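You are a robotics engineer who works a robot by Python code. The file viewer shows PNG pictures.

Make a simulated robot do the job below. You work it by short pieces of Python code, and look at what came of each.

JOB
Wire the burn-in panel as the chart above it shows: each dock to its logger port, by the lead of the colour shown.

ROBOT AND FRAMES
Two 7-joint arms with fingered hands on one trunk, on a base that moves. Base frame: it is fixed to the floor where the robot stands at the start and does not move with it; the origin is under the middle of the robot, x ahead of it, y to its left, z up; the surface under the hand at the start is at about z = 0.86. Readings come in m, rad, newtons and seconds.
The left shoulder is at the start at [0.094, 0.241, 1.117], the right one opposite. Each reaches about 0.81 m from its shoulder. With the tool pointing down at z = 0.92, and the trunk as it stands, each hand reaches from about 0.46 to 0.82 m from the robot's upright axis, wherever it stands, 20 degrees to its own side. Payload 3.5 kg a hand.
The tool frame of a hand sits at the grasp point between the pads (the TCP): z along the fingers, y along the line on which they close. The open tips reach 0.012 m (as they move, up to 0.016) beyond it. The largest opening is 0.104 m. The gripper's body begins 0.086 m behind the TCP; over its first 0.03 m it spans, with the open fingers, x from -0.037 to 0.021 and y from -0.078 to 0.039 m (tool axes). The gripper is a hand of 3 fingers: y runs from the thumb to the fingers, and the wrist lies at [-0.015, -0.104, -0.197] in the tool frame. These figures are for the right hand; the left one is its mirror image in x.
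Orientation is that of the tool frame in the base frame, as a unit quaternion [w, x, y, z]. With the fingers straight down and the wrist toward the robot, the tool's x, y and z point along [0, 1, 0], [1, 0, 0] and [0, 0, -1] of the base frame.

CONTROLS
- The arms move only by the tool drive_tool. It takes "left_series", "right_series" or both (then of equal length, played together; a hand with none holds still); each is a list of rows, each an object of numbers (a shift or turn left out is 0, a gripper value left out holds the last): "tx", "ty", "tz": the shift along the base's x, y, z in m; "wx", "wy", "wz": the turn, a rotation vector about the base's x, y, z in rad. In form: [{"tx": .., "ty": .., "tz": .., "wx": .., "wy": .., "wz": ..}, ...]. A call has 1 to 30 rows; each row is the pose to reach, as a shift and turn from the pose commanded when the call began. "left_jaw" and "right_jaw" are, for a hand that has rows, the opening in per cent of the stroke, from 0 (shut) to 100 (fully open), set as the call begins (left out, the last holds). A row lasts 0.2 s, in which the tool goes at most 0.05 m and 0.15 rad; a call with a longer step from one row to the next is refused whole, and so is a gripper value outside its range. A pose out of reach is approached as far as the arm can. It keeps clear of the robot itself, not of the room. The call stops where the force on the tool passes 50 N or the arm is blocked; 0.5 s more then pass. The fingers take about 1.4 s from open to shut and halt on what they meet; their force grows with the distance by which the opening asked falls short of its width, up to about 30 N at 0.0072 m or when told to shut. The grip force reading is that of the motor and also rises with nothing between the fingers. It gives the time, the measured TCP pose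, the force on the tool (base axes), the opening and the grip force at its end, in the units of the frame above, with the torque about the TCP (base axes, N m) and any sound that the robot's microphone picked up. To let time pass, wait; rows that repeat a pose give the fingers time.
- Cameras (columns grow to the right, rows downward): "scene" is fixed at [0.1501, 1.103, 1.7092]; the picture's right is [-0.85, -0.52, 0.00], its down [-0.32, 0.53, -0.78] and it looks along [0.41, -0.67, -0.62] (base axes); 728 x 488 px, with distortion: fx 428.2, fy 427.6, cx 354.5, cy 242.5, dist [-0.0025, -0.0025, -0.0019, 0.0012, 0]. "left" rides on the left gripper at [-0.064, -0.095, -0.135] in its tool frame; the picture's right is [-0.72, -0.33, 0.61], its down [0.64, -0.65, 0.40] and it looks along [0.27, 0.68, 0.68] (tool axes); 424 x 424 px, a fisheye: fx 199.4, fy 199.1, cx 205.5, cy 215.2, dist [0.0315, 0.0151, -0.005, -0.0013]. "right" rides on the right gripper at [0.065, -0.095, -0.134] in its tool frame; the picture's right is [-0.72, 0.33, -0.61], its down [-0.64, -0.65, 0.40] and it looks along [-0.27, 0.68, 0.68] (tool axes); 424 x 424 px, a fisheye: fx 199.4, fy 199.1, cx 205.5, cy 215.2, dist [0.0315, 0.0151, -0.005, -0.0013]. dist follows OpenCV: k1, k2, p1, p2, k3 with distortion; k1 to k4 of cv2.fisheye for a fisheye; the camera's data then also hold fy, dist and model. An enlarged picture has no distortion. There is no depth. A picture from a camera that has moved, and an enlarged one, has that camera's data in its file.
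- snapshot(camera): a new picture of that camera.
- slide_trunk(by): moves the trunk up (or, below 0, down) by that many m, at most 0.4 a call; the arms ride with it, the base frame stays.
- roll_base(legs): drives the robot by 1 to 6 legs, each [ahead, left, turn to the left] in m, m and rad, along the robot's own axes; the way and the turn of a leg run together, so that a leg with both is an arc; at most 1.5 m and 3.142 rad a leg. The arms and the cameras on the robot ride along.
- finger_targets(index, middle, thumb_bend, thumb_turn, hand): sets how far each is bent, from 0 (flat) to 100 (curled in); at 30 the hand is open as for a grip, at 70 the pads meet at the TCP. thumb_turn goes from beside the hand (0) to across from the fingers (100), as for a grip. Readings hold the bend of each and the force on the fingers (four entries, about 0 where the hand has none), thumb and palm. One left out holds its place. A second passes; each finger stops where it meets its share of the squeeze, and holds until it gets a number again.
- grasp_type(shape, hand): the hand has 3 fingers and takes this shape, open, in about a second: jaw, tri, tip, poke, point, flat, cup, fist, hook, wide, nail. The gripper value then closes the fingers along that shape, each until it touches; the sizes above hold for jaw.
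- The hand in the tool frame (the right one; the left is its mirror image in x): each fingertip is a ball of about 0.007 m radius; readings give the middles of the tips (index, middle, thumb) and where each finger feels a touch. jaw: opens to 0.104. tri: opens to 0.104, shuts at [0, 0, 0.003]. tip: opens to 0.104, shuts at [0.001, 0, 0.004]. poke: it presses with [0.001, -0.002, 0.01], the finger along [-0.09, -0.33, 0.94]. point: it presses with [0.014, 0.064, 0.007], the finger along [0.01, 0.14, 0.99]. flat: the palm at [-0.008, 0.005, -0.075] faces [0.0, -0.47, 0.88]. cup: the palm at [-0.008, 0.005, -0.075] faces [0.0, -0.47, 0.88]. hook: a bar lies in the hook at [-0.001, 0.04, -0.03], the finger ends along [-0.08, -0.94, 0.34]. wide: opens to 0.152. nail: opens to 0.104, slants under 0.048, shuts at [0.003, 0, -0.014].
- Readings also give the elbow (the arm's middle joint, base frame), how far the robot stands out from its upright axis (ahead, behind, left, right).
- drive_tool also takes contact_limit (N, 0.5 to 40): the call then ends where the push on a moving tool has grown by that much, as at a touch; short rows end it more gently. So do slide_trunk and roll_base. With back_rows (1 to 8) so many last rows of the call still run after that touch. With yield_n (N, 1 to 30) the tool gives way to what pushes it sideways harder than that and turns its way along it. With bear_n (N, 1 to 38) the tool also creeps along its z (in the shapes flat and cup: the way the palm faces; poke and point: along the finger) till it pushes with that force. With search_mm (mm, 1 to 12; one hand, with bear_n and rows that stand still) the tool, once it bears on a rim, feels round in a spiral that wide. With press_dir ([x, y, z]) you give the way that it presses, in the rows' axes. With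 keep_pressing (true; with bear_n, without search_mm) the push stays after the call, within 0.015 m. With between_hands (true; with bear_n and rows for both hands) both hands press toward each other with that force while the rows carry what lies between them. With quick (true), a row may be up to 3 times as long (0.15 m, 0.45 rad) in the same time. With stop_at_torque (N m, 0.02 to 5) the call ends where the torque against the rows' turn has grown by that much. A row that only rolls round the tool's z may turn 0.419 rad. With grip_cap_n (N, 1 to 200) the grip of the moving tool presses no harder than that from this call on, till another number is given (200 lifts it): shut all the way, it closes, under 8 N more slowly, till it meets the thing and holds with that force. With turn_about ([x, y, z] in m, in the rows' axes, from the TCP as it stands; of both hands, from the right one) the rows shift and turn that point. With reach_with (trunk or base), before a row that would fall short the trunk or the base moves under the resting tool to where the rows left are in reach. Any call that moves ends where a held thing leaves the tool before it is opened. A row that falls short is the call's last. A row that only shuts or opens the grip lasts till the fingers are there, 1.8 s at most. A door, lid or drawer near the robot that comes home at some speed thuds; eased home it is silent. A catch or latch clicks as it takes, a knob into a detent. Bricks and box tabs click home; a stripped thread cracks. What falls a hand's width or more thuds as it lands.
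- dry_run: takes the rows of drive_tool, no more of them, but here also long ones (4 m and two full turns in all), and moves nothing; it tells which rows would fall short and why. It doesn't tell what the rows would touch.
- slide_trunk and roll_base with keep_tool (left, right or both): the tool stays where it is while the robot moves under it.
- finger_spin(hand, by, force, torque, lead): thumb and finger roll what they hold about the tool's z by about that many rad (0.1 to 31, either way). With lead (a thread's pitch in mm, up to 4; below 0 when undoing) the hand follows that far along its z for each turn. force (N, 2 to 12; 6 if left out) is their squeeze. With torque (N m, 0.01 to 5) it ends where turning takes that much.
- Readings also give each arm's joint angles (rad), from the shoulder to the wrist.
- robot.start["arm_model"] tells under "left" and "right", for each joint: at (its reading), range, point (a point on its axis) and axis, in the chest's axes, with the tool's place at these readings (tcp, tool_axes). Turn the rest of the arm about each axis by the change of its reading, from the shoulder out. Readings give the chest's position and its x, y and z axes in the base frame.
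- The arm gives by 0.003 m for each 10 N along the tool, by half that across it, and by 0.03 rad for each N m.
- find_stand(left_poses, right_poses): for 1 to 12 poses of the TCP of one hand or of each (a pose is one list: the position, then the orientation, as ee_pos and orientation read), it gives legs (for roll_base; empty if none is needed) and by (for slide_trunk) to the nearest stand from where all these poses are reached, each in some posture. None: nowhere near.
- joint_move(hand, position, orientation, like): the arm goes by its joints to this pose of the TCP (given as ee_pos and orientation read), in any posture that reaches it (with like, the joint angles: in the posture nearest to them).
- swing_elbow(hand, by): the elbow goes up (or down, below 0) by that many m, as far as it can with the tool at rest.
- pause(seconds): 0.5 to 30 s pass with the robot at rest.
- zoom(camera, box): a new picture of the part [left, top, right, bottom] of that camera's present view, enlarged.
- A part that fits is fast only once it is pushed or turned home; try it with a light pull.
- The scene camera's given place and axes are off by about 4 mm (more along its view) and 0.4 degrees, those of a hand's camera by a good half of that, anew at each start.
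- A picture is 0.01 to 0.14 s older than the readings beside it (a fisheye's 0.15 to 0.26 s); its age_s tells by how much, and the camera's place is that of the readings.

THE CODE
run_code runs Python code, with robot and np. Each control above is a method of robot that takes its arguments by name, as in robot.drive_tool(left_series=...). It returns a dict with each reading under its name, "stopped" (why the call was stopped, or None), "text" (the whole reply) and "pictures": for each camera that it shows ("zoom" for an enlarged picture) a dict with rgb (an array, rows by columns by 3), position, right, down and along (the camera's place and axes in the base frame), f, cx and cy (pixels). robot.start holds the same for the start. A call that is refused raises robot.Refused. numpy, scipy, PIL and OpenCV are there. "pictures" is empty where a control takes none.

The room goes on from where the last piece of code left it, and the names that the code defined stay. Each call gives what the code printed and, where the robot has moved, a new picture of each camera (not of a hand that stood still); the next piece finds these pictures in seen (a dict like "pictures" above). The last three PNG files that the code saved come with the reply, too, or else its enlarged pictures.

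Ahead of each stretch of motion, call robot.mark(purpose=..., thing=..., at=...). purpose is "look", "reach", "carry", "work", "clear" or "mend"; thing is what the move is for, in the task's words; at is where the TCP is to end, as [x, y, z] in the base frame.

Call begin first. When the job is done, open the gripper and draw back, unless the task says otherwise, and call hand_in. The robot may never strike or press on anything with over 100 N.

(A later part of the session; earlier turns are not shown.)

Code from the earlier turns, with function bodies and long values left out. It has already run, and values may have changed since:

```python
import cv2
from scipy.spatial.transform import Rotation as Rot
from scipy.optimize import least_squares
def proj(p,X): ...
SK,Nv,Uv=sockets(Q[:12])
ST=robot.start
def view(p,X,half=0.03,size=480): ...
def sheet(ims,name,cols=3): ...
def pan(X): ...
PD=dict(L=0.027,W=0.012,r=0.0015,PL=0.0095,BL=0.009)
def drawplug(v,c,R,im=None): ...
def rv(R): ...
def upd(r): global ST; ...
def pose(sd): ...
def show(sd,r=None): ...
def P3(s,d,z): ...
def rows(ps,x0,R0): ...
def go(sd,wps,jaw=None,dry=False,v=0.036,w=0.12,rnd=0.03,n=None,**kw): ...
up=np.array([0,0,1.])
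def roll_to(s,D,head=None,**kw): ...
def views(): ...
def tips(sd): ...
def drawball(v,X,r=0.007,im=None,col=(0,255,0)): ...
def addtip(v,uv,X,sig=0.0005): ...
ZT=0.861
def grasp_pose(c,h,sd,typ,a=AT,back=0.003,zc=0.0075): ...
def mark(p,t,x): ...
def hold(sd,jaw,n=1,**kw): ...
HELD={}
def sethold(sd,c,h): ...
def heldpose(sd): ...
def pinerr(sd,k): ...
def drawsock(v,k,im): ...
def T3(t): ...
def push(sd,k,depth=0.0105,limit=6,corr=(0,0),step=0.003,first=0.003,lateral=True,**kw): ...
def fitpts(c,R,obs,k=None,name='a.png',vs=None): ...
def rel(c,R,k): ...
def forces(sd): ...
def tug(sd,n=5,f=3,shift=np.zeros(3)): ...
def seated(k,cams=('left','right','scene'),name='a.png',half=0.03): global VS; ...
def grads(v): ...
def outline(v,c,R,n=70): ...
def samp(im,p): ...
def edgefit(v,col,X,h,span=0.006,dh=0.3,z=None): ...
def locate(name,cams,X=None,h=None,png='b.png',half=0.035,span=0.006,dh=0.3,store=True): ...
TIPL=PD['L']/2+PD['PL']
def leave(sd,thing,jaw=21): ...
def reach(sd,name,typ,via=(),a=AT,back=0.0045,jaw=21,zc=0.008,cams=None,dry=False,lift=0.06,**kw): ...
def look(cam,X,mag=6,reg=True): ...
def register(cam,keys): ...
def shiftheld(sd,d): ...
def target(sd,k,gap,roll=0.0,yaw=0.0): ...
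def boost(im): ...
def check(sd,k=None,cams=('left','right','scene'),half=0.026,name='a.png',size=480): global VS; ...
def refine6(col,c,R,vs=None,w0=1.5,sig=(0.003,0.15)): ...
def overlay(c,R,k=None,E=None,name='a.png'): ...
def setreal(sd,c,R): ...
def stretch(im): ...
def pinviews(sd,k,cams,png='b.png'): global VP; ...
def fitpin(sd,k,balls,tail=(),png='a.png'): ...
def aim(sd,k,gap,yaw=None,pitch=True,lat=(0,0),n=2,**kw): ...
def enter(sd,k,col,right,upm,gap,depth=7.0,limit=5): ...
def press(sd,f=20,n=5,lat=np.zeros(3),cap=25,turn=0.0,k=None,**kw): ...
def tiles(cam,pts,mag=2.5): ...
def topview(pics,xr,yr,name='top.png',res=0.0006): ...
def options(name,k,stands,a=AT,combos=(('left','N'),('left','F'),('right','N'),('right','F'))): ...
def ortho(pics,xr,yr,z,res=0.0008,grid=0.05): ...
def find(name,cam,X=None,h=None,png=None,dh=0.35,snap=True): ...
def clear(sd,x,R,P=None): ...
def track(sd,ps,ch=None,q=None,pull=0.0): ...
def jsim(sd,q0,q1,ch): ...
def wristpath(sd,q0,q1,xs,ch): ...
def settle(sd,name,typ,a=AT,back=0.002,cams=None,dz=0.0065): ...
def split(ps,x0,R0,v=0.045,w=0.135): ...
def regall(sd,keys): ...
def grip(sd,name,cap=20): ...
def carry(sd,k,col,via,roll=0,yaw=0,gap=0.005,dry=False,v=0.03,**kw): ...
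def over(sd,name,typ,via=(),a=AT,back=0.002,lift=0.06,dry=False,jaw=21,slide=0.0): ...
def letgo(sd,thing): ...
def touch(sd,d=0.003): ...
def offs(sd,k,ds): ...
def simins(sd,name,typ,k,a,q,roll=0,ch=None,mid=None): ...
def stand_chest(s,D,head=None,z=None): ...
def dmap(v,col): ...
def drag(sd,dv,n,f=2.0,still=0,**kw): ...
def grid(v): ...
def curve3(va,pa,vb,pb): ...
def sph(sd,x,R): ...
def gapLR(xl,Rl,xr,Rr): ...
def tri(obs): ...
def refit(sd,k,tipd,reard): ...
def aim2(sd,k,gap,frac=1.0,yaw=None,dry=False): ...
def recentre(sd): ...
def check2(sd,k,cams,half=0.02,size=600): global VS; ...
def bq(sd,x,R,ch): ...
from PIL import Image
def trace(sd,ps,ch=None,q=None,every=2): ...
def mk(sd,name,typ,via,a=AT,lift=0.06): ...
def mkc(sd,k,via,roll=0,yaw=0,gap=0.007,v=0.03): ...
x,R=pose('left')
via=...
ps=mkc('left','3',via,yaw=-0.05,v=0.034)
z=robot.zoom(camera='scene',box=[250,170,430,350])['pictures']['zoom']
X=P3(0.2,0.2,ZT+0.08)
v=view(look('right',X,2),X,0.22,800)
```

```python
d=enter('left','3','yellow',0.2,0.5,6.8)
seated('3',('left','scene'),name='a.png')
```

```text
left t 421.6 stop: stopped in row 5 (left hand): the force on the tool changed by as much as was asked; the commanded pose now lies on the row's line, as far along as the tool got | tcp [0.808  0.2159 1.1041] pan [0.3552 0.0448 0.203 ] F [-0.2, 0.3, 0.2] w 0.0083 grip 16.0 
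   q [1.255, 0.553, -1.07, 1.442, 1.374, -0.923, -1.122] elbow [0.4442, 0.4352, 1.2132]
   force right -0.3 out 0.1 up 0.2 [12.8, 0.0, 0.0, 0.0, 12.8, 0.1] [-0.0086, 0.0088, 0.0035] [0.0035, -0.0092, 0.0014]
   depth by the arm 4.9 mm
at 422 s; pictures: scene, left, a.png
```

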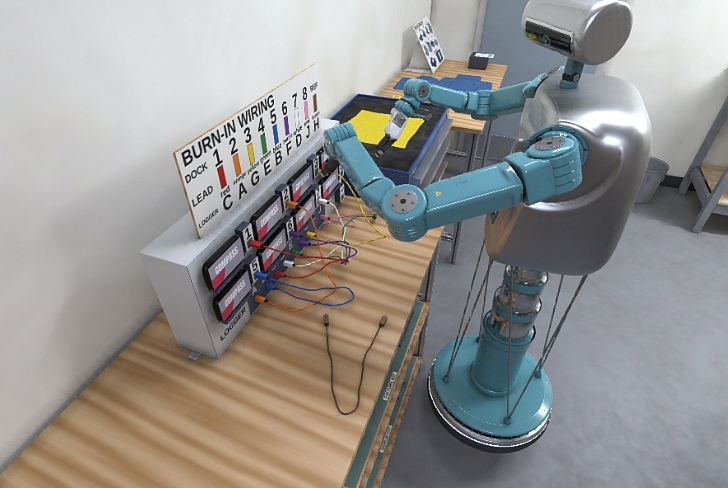

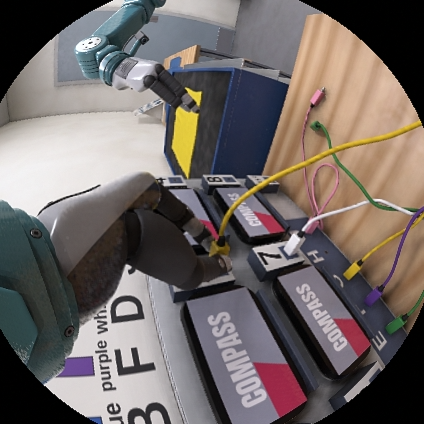

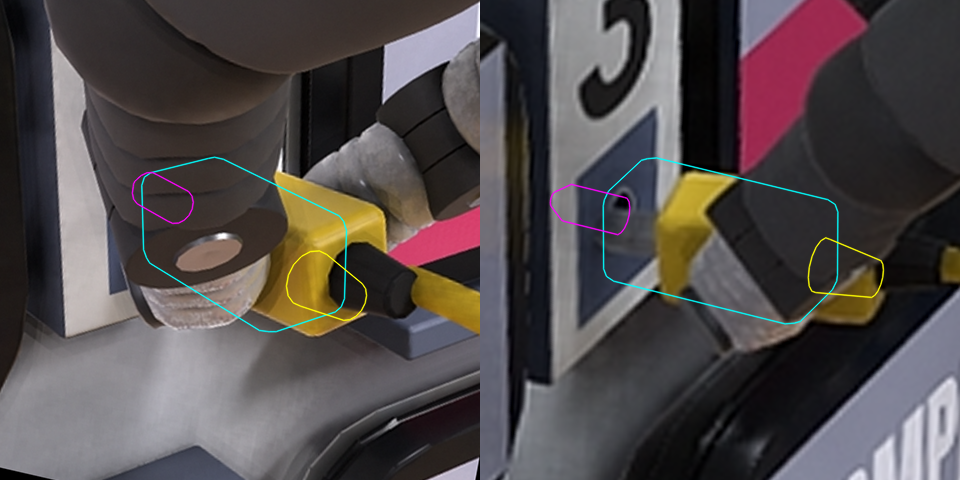

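```python
check2('left','3',cams=('left','scene'),size=700)
print(ST['left_fingertips'],ST['left_touch'])
```

```text
   pin tip: right 0.8, gap -4.9, up 1.5 mm; axis right 0.9 up -1.6 deg
[[-0.0086, 0.0088, 0.0035], [0.0078, -0.0026, -0.0579], [0.0035, -0.0092, 0.0014]] [[-0.006, 0.0053, 0.0034], None, [-0.0002, -0.0061, 0.0018]]
at 422 s; pictures: a.png
```

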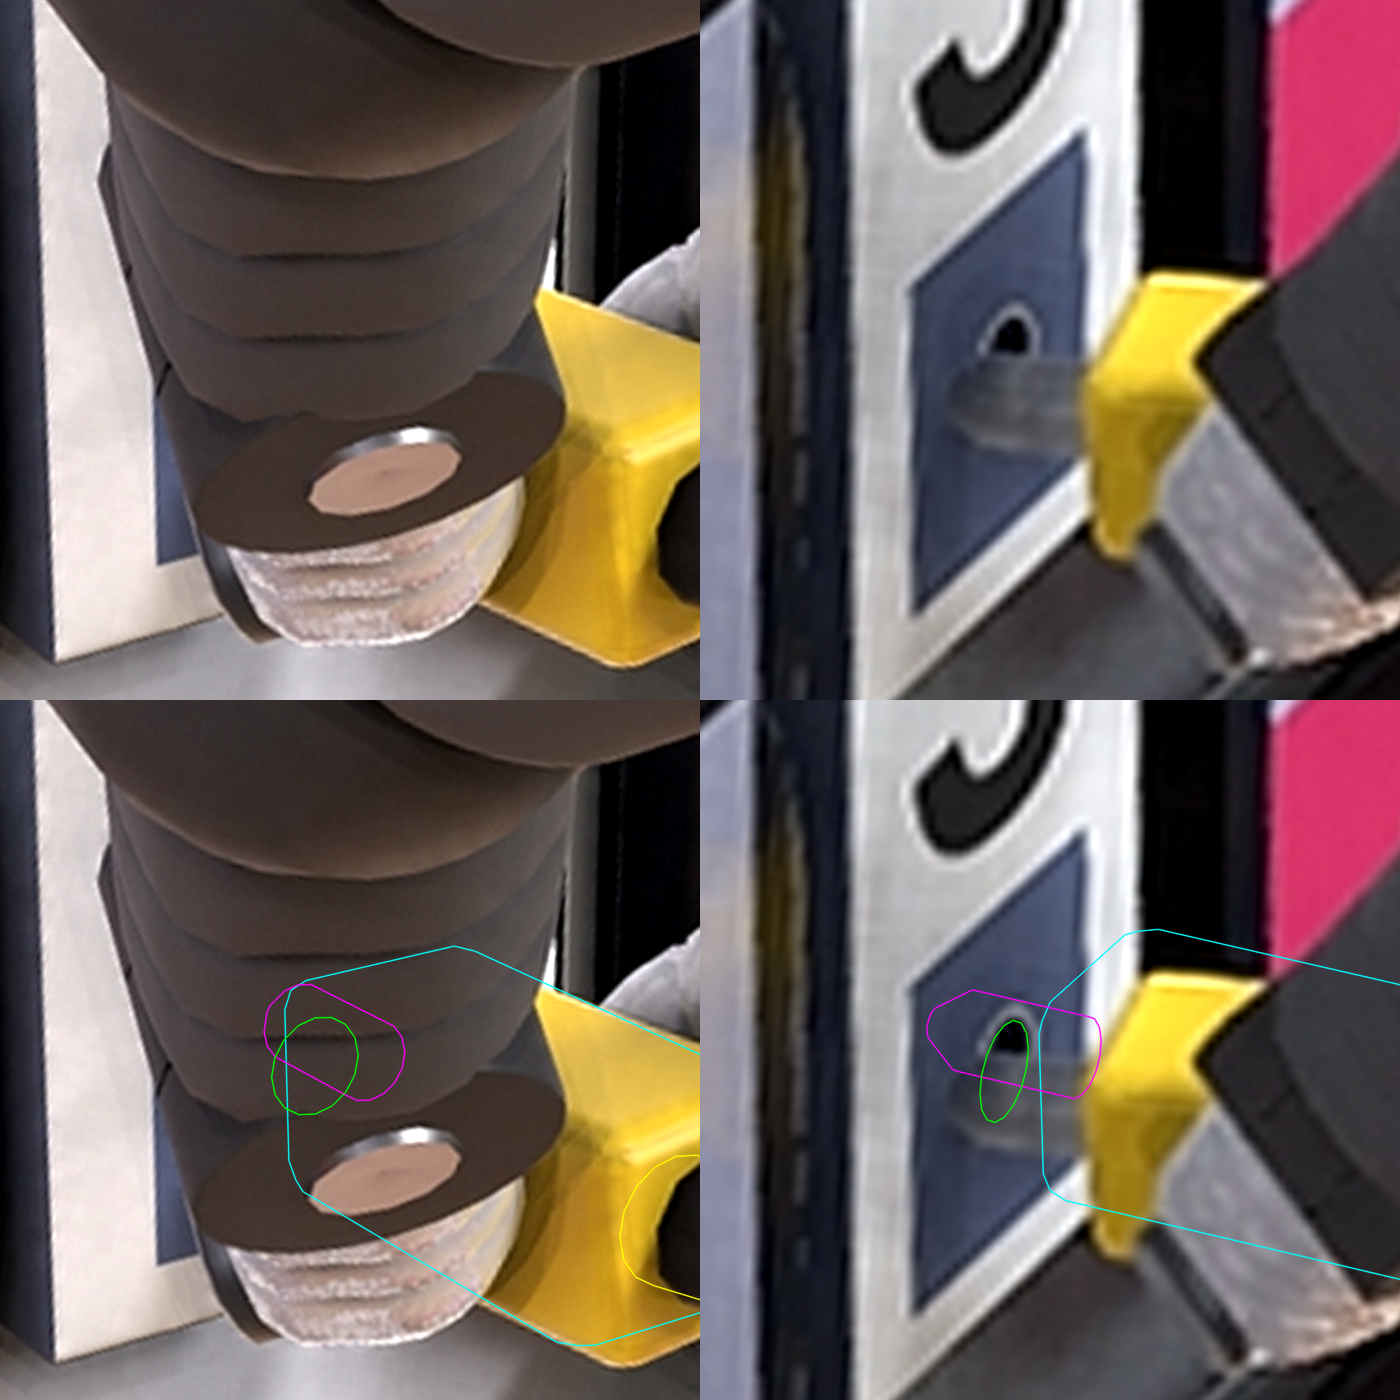

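```python
print(PD,TIPL)
c,R=heldpose('left');X=c-R[:,0]*0.002+Uv*0.001
V2=[view(look(cm,X),X,0.03,750) for cm in('left','scene')]
sheet([boost(v['rgb']) for v in V2],'a.png',2)
```

```text
{'L': 0.028, 'W': 0.013, 'r': 0.002, 'PL': 0.0095, 'BL': 0.0075} 0.0235
at 422 s; pictures: a.png
```

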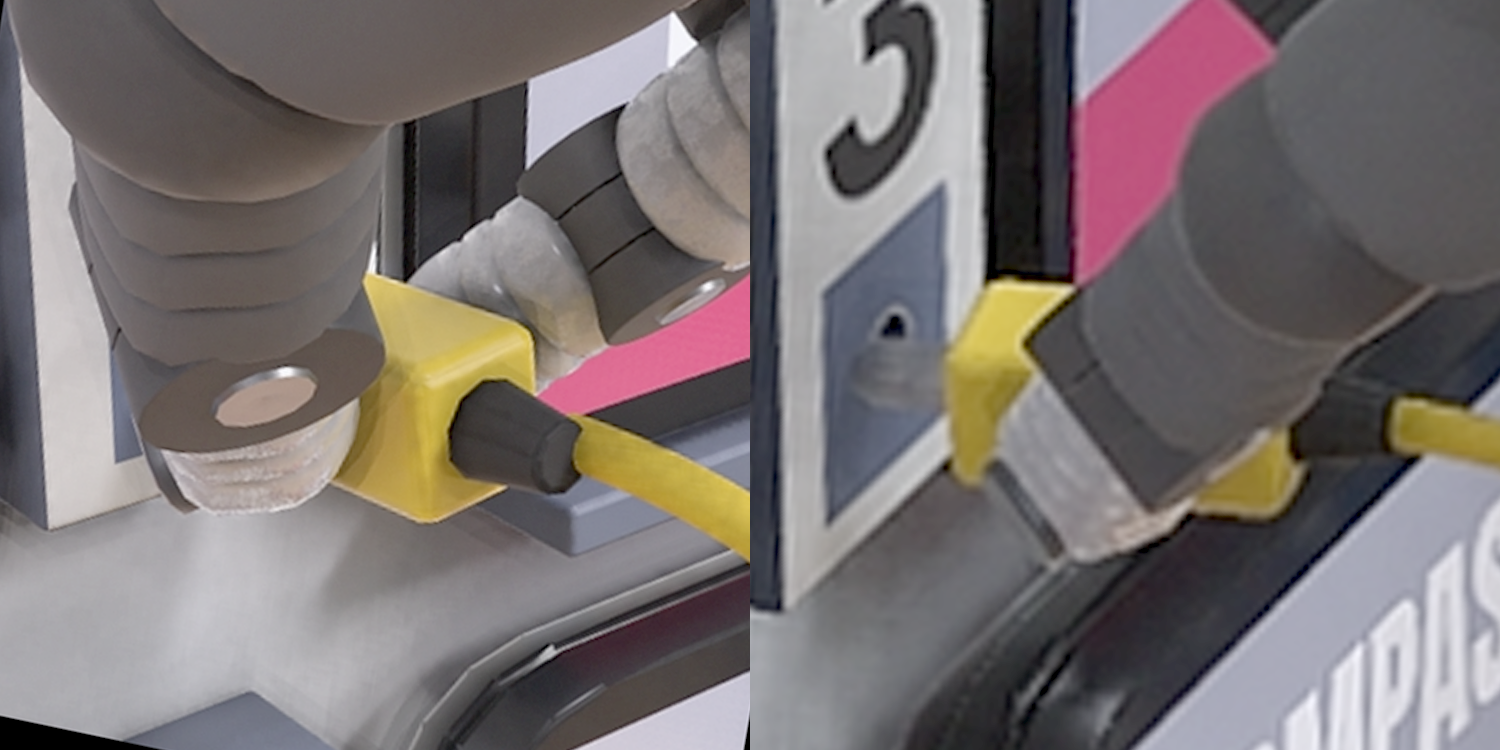

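```python
def fit6(sd,views,pts,lines=(),touch=None,store=True,camtol=(0.001,0.0002,0.001)):
    "pts: (view, model mm, px); lines: (view, A mm, B mm, px)"
    c,R=heldpose(sd);nv=len(views)
    def f(p):
        Rn=Rot.from_rotvec(p[3:6]).as_matrix()@R;o=[];W=lambda m,i:c+p[:3]+p[6+3*i:9+3*i]+Rn@(np.array(m)/1000)
        for i,m,uv in pts:o+=list((proj(views[i],W(m,i))-uv)/4)
        for i,A,B,uv in lines:
            a,b=proj(views[i],W(A,i)),proj(views[i],W(B,i));t=(b-a)/np.linalg.norm(b-a);e=np.array(uv)-a;o.append((t[0]*e[1]-t[1]*e[0])/3)
        if touch: o.append(((c+p[:3]+Rn[:,0]*TIPL-SK[touch])@Nv)/0.0004)
        return np.r_[o,p[:3]/0.01,p[3:6]/0.6,np.concatenate([p[6+3*i:9+3*i]/camtol[i] for i in range(nv)])]
    s=least_squares(f,np.zeros(6+3*nv),x_scale=[.001]*3+[.05]*3+[.001]*3*nv);p=s.x;Rn=Rot.from_rotvec(p[3:6]).as_matrix()@R
    print('res',s.fun[:-6-3*nv].round(1),'cam',(p[6:]*1e3).round(1))
    print('roll %.1f deg (left side up +)'%np.degrees(np.arcsin(Rn[2,1])))
    if store:
        x,Rt=pose(sd);HELD[sd]=(Rt.T@(c+p[:3]-x),Rt.T@Rn);print('held',HELD[sd][0])
    return c+p[:3],Rn
H_old=HELD['left']
e=6.2;l=13.7
pts=[(0,(-l,e,e),(420,385)),(0,(-l,-e,e),(530,327)),(0,(-l,e,-e),(428,523)),(0,(-21.5,0,0),(572,450)),(0,(-14,0,0),(485,430)),
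     (1,(23.5,0,0),(100,372)),(1,(l,e,e),(197,358)),(1,(l,-e,e),(238,280)),(1,(l,e,-e),(208,485)),(1,(-l,e,-e),(525,520)),(1,(-21.5,0,0),(645,425))]
lines=[(0,(-l,-e,e),(l,-e,e),(367,273)),(0,(-l,e,-e),(l,e,-e),(333,485))]
c,R=fit6('left',V2,pts,lines,touch='3');pinerr('left','3')
sheet([drawplug(v,c,R,boost(v['rgb'])) for v in V2],'a.png',2)
x,Rt=pose('left');T=np.array(ST['left_fingertips'])
print('tips in plug frame',[(R.T@(x+Rt@t-c)*1e3).round(1) for t in T[[0,2]]])
```

```text
res [ 1.  -1.9  0.4 -1.6  1.5  1.5 -1.7  0.   0.3 -1.3  0.9 -0.8 -1.  -0.6  0.1 -1.1 -1.4  0.6  1.6  1.  -0.4  0.7  0.6  2.3  0.3] cam [ 1.3  0.3  0.7 -0.  -0.  -0. ]
roll -3.4 deg (left side up +)
held [-0.0038 -0.002   0.0044]
   pin tip: right -5.8, gap -0.1, up 1.3 mm; axis right -9.9 up -2.3 deg
tips in plug frame [array([-6.4, -9.4, -3. ]), array([5.2, 5.8, 7.4])]
at 422 s; pictures: a.png
```

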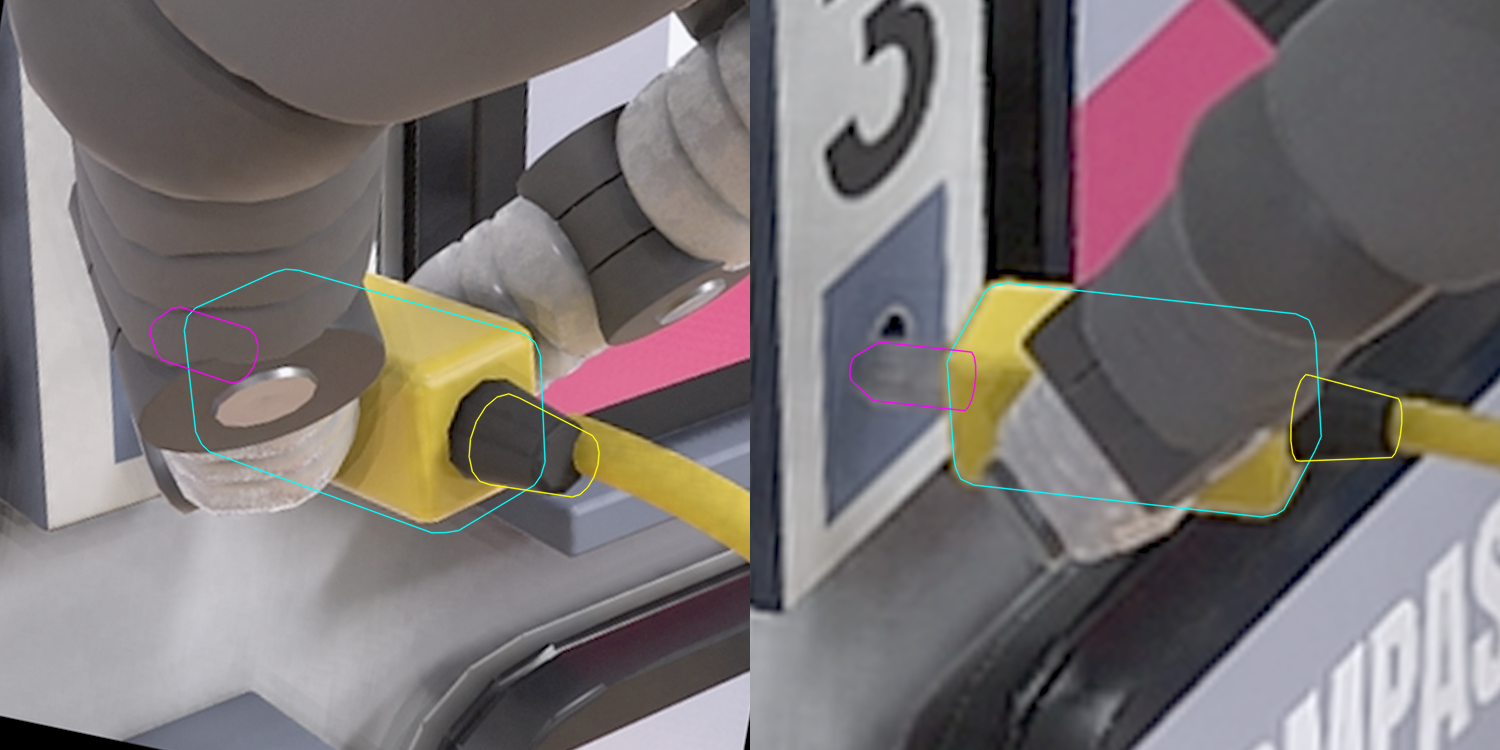

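```python
x,R=pose('left');mark('mend','yellow plug beside dock 3: back off and re-aim',x-Nv*0.003+Uv*0.002)
c,Rp=heldpose('left');tip=c+Rp[:,0]*TIPL;a=Rp[:,0];want=Nv
w=np.cross(a,want);w=w/np.linalg.norm(w)*np.arccos(a@want);dR=Rot.from_rotvec(w).as_matrix()
xn=SK['3']-Nv*0.003+dR@(x-tip)
ps=[(x-Nv*0.003,R)]+[(x-Nv*0.003+(xn-x+Nv*0.003)*f,Rot.from_rotvec(w*f).as_matrix()@R) for f in(0.45,0.85,1,1)]
track('left',ps)
upd(robot.drive_tool(left_series=rows(ps,x,R)));show('left');forces('left')
pinerr('left','3')
c,R=heldpose('left');X=c+R[:,0]*0.003
V2=VS=[view(look(cm,X),X,0.03,700) for cm in('left','scene')]
sheet([boost(v['rgb']) for v in V2]+[drawsock(v,'3',drawplug(v,c,R,boost(v['rgb']))) for v in V2],'a.png',2)
```

```text
track: err 0.0000 margin 0.95 (end 0.95) elbow z 1.209 panel 0.010 bench 0.245 [ 1.24  0.55 -1.03  1.38  1.55 -0.96 -1.42]
left t 423.7 stop: None | tcp [0.8033 0.2129 1.0993] pan [0.3573 0.0499 0.1982] F [-0.7, -1.0, -0.2] w 0.0096 grip 9.1 
   q [1.232, 0.548, -1.028, 1.381, 1.545, -0.965, -1.428] elbow [0.4403, 0.4319, 1.2084]
   force right 0.9 out 0.9 up -0.2 [8.3, 0.0, 0.0, 0.0, 8.3, 0.0] [-0.0017, 0.0104, 0.0039] [-0.0023, -0.0115, 0.0019]
   pin tip: right 0.4, gap 4.1, up -2.6 mm; axis right 0.1 up 0.1 deg
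at 424 s; pictures: scene, left, a.png
```

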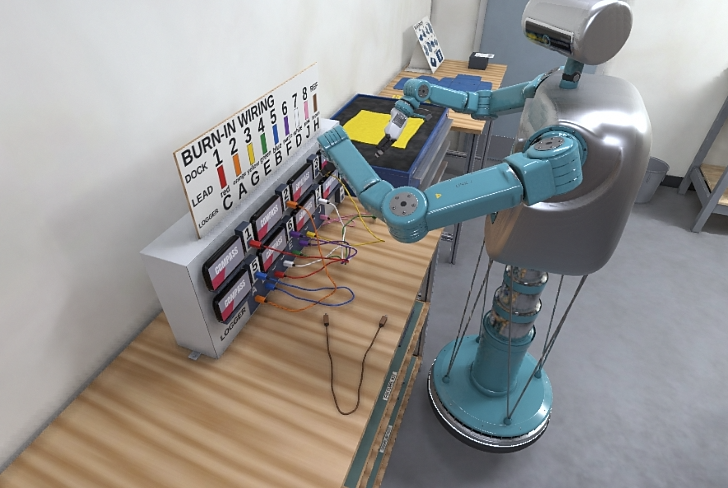

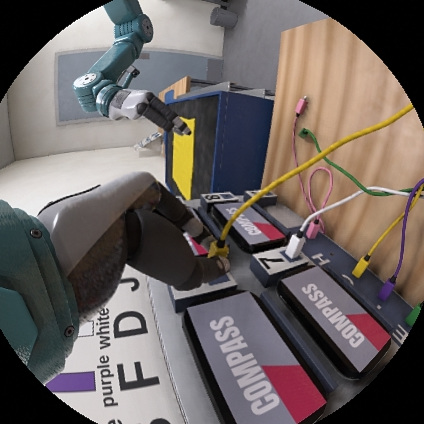

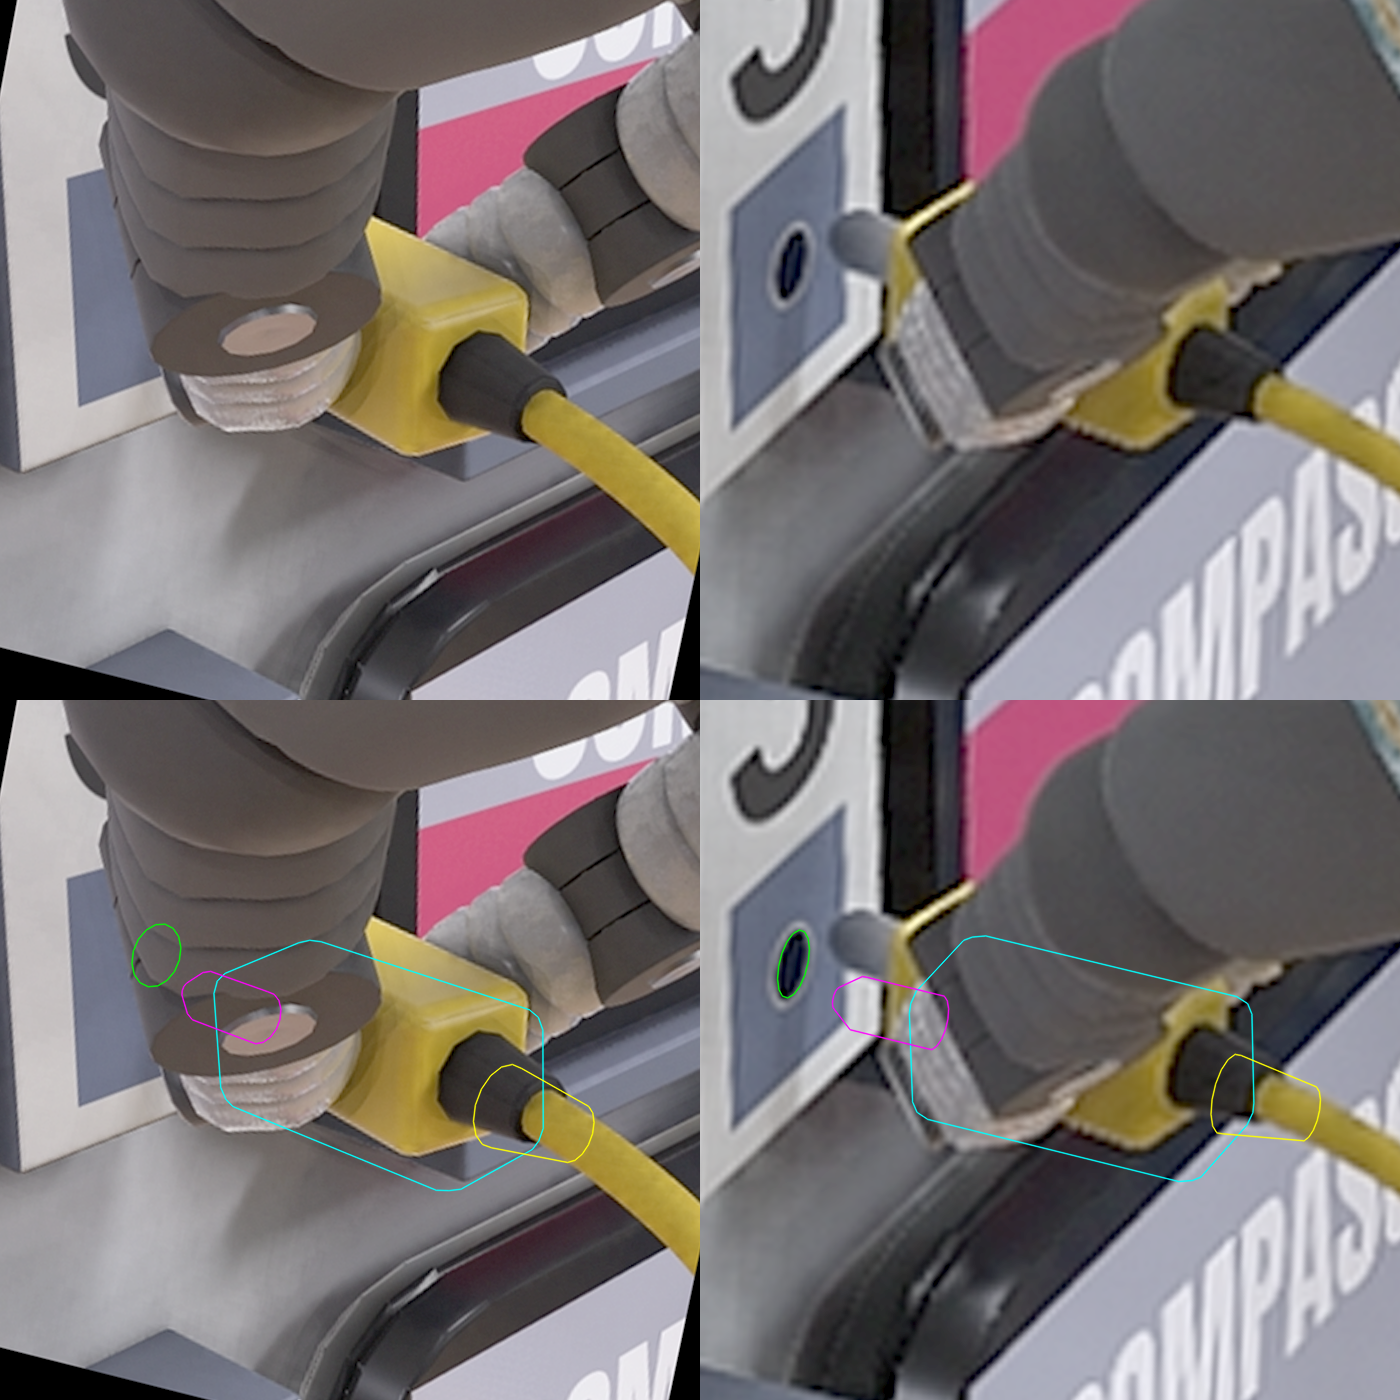

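```python
pts=[(0,(-l,e,e),(418,325)),(0,(-l,-e,e),(525,292)),(0,(-l,e,-e),(413,454)),(0,(-21.5,0,0),(543,414)),(0,(-14,0,0),(470,372)),
     (1,(23.5,0,0),(132,232)),(1,(l,e,e),(192,236)),(1,(-l,e,-e),(448,448)),(1,(-l,-e,e),(522,283)),(1,(-21.5,0,0),(565,395))]
lines=[(0,(-l,-e,e),(l,-e,e),(372,218)),(0,(-l,e,-e),(l,e,-e),(327,410)),(1,(l,e,e),(l,-e,e),(268,183)),(1,(-l,e,-e),(l,e,-e),(365,420))]
V2[0]=dict(V2[0]);V2[0]['position']=V2[0]['position']-np.array([1.3,0.3,0.7])/1000
c,R=fit6('left',V2,pts,lines,camtol=(0.0005,0.0002));pinerr('left','3')
sheet([drawsock(v,'3',drawplug(v,c,R,boost(v['rgb']))) for v in V2],'a.png',2)
print(H_old[0],rv(HELD['left'][1]@H_old[1].T))
```

```text
res [ 0.5 -0.6  1.4  0.  -0.2  1.  -2.2 -1.7  1.   1.   0.2  0.4 -0.9 -0.8 -0.5  2.1  2.6 -2.1  0.1 -0.4  0.3 -0.2  1.1  1.9] cam [ 0.1  0.2 -0.2 -0.  -0.   0. ]
roll 1.1 deg (left side up +)
held [0.0012 0.0041 0.0103]
   pin tip: right 11.1, gap -1.8, up -3.0 mm; axis right 7.5 up 2.3 deg
[-0.0003  0.      0.0072] [ 0.0525  0.0279 -0.0346]
at 424 s; pictures: a.png
```

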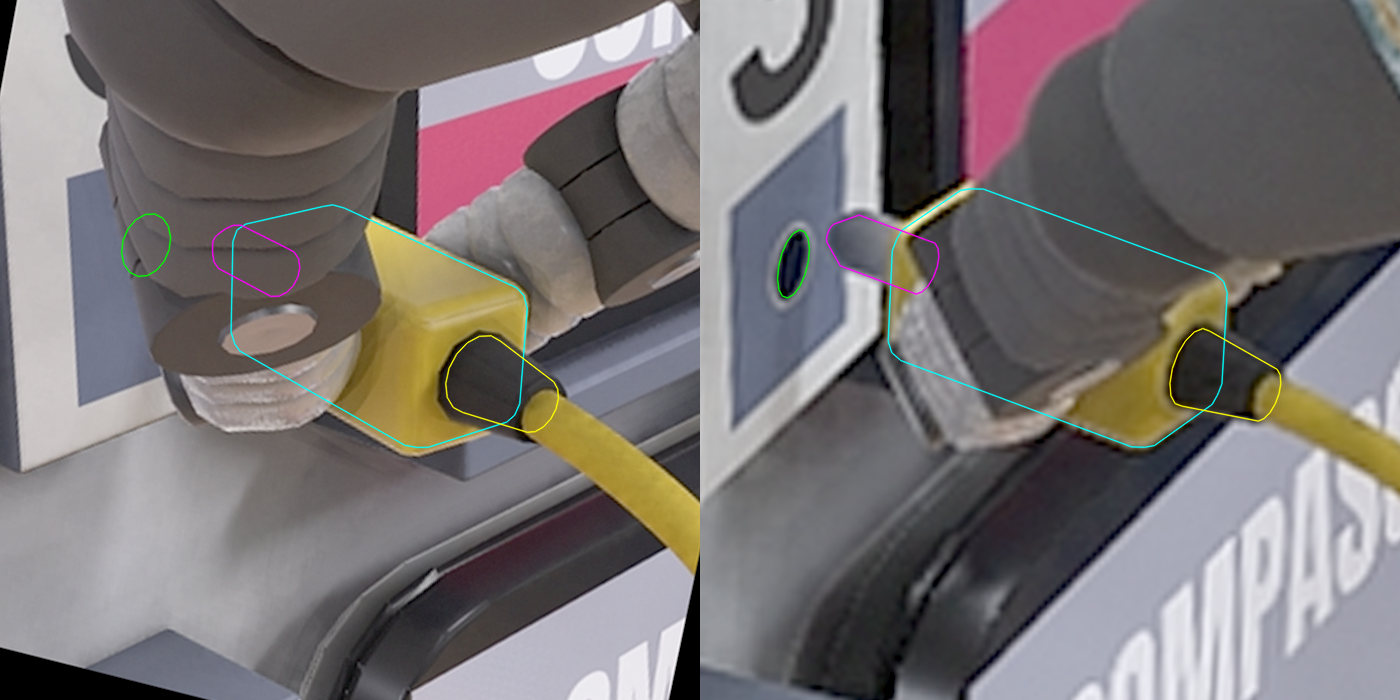

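```python
pr=robot.snapshot(camera='right')['pictures']['right'];xr,Rr=pose('right')
im=cv2.resize(pr['rgb'],None,fx=2,fy=2)
for nm,dv in (('0',np.zeros(3)),('u10',up*0.1),('u15',up*0.15),('u20',up*0.2),('u10i',up*0.1+Nv*0.04),('u15i',up*0.15+Nv*0.04),('i',Nv*0.06)):
    for k,col in(('3',(255,0,0)),('H',(0,255,0))):
        uv=proj(pr,SK[k]-Nv*0.005-dv)*2;cv2.circle(im,tuple(int(t) for t in uv),4,col,-1);cv2.putText(im,nm,(int(uv[0])+5,int(uv[1])),0,0.5,col,1)
Image.fromarray(im).save('a.png');print(pan(pr['position']),pan(xr),ST['right_joint angles'])
```

```text
[0.6958 0.2515 0.2484] [0.588  0.1352 0.1701] [0.944, 0.707, -0.792, 1.792, 1.311, -1.115, -1.082]
at 424 s; pictures: a.png
```

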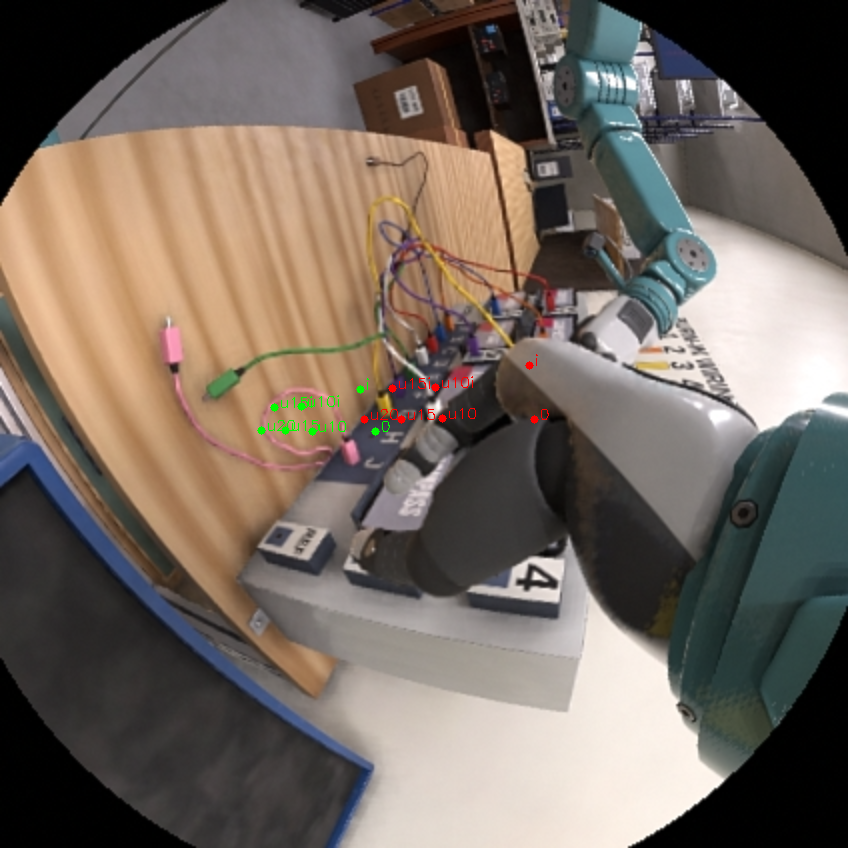

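```python
xn=xr+up*0.105+Nv*0.04
mark('look','yellow plug at dock 3',xn);go('right',[(xn,Rr)])
register('right','H48R')
c,R=heldpose('left');x,Rt=pose('left');X=x+Rt@np.array([0,0,0.007])+Nv*0.008
V2=VS=[view(look(cm,X),X,0.03,700) for cm in('right','scene')]
sheet([boost(v['rgb']) for v in V2]+[drawsock(v,'3',drawplug(v,c,R,boost(v['rgb']))) for v in V2],'a.png',2)
```

```text
right t 425.8 stop: None | tcp [ 0.7986 -0.0229  1.1762] pan [0.5887 0.0959 0.2751] F [-0.3, 0.7, 0.2] w 0.0236 grip 0.1 
   q [1.223, 0.599, -0.752, 1.595, 1.417, -1.316, -1.086] elbow [0.5667, -0.3267, 1.2171]
  register right ['H', '4', '8', 'R'] shift mm [-1.6  2.6 -4.1] turn mrad [-0.3 -0.5 -1. ] worst 0.7
at 426 s; pictures: scene, right, a.png
```

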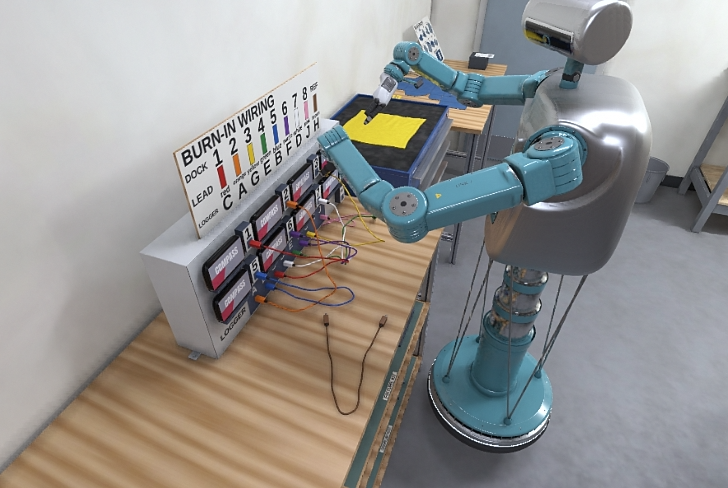

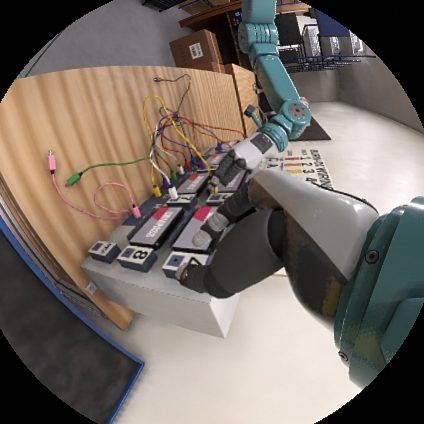

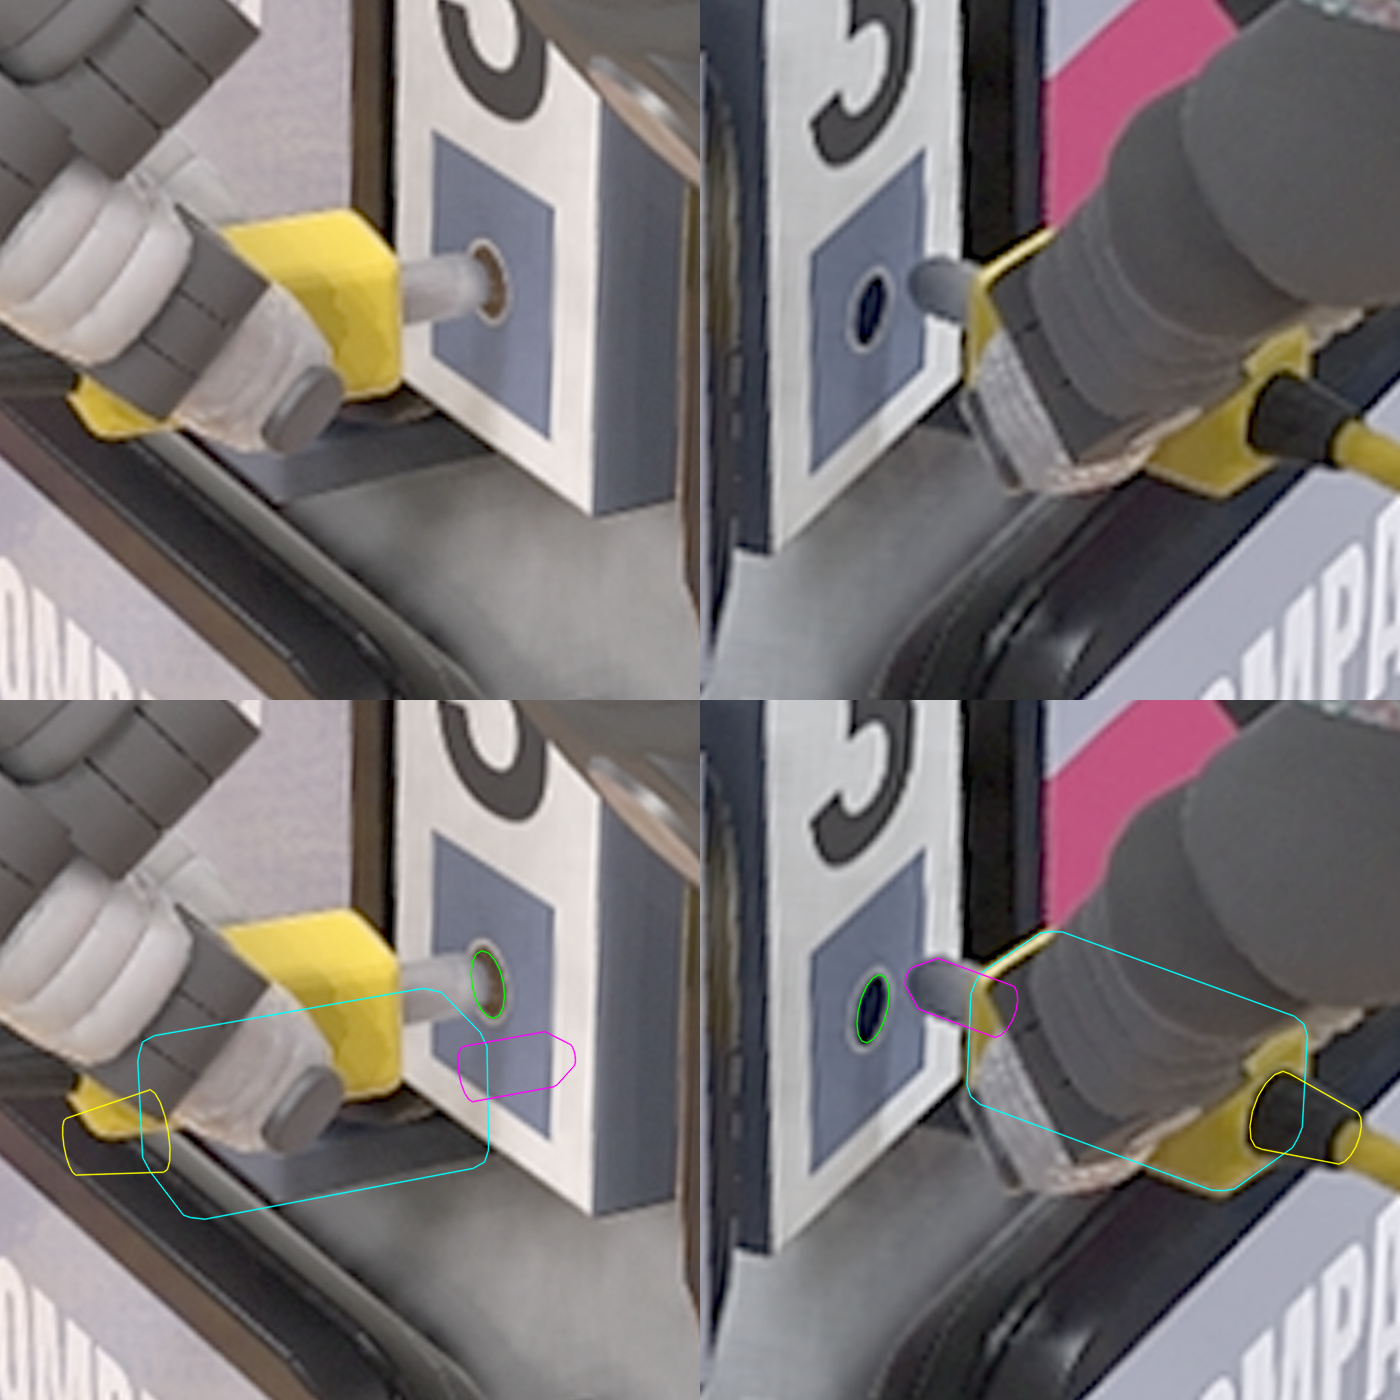

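```python
pts=[(0,(23.5,0,0),(487,281)),(0,(l,e,e),(350,211)),(0,(l,-e,e),(397,268)),(0,(l,-e,-e),(398,390)),(0,(-l,-e,-e),(100,438)),
     (1,(23.5,0,0),(212,277)),(1,(l,e,e),(272,281)),(1,(-l,e,-e),(528,494)),(1,(-l,-e,e),(602,328)),(1,(-21.5,0,0),(645,441))]
lines=[(0,(-l,e,e),(l,e,e),(225,232)),(1,(l,e,e),(l,-e,e),(348,229)),(1,(-l,e,-e),(l,e,-e),(445,466))]
c,R=fit6('left',V2,pts,lines,camtol=(0.0002,0.0002));pinerr('left','3')
sheet([drawsock(v,'3',drawplug(v,c,R,boost(v['rgb']))) for v in V2],'a.png',2)
print(H_old[0],rv(HELD['left'][1]@H_old[1].T))
```

```text
res [-0.7  1.   0.7 -0.6  1.  -1.4  1.1  1.3 -1.5  1.6  0.5  0.7 -1.4 -1.  -0.6  2.1  3.  -2.3  0.2 -0.6  1.5  1.1  2. ] cam [-0.  0. -0.  0. -0.  0.]
roll 1.3 deg (left side up +)
held [-0.0002 -0.0029  0.0028]
   pin tip: right 3.5, gap 2.2, up 1.6 mm; axis right 8.6 up 1.2 deg
[-0.0003  0.      0.0072] [ 0.0408  0.0138 -0.0167]
at 426 s; pictures: a.png
```

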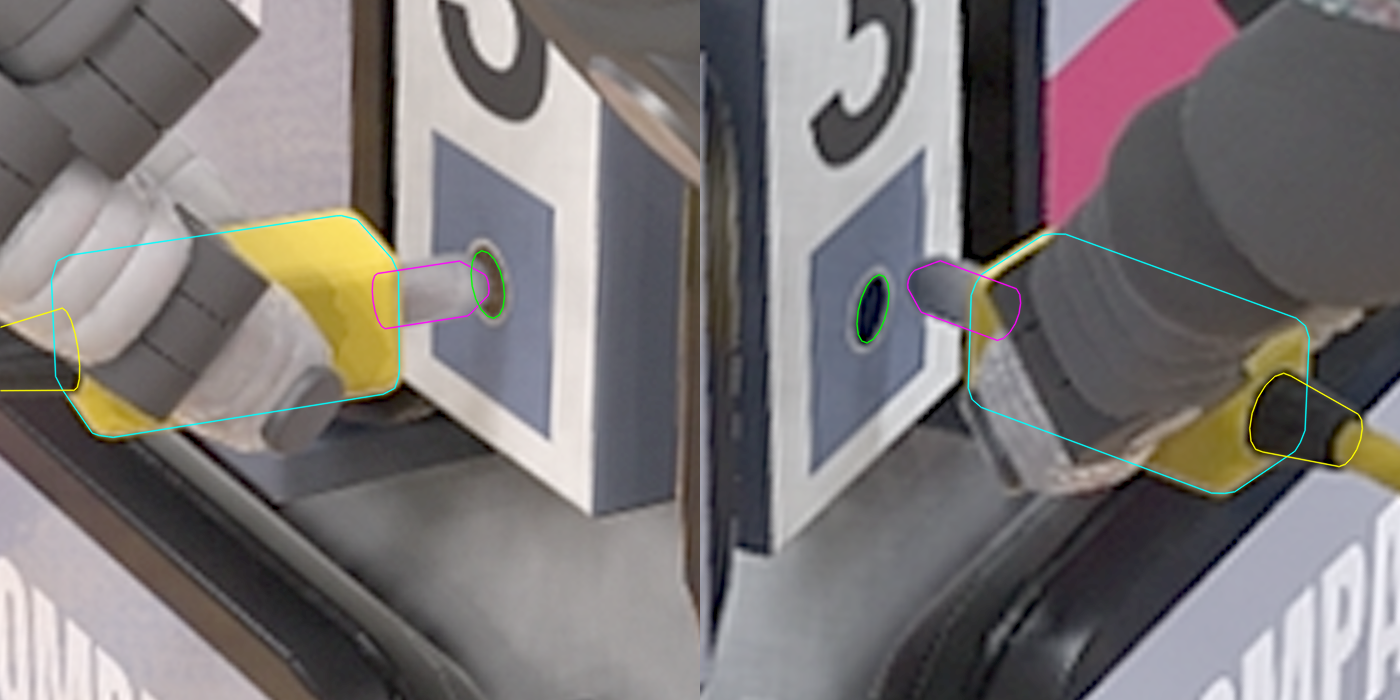

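```python
mark('mend','yellow plug: aim at dock 3',pose('left')[0])
aim2('left','3',0.003,1.0,yaw=0.0)
check('left','3',cams=('right','scene'),size=700)
```

```text
left t 426.8 stop: None | tcp [0.8023 0.2147 1.1003] pan [0.3554 0.0506 0.1992] F [0.0, 0.2, -0.5] w 0.0096 grip 9.0 
   q [1.236, 0.565, -1.066, 1.471, 1.37, -0.911, -1.145] elbow [0.4364, 0.4375, 1.209]
   force right -0.2 out -0.0 up -0.5 [8.1, 0.0, 0.0, 0.0, 8.2, 0.0] [-0.0015, 0.0098, 0.0037] [-0.0018, -0.0132, 0.0017]
   pin tip: right -2.3, gap 3.2, up 2.0 mm; axis right 0.3 up 0.3 deg
   pin tip: right -2.3, gap 3.2, up 2.0 mm; axis right 0.3 up 0.3 deg
at 427 s; pictures: scene, left, a.png
```

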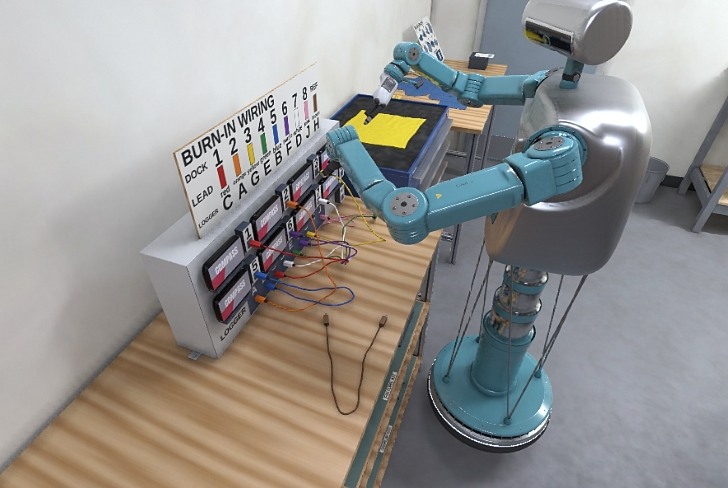

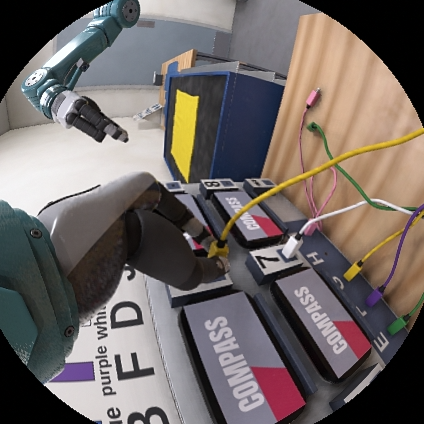

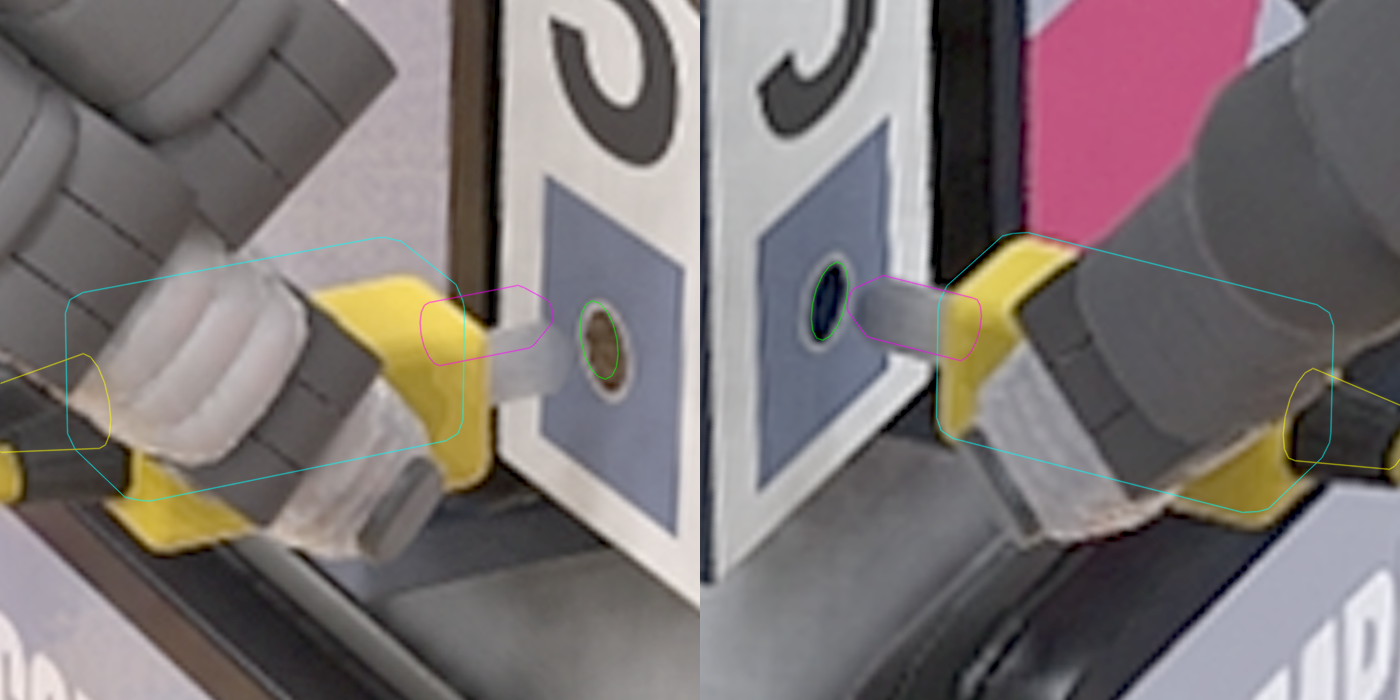

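```python
o=offs('left','3',[np.array([24-6,40-9]),np.array([5,8])])
register('right','H348R')
check('left','3',cams=('right','scene'),size=700);print(o)
```

```text
res [ 0.1 -0.2  0.1  0.1]
   pin tip: right -0.4, gap 2.7, up 0.2 mm; axis right 0.3 up 0.3 deg
  register right ['H', '3', '4', '8', 'R'] shift mm [-0.1  3.  -0.3] turn mrad [-0.1 -1.3 -1. ] worst 0.5
   pin tip: right -0.4, gap 2.7, up 0.2 mm; axis right 0.3 up 0.3 deg
(np.float64(-0.4083210715970826), np.float64(0.17247995469293897), np.float64(2.6862111268093694))
at 427 s; pictures: a.png
```

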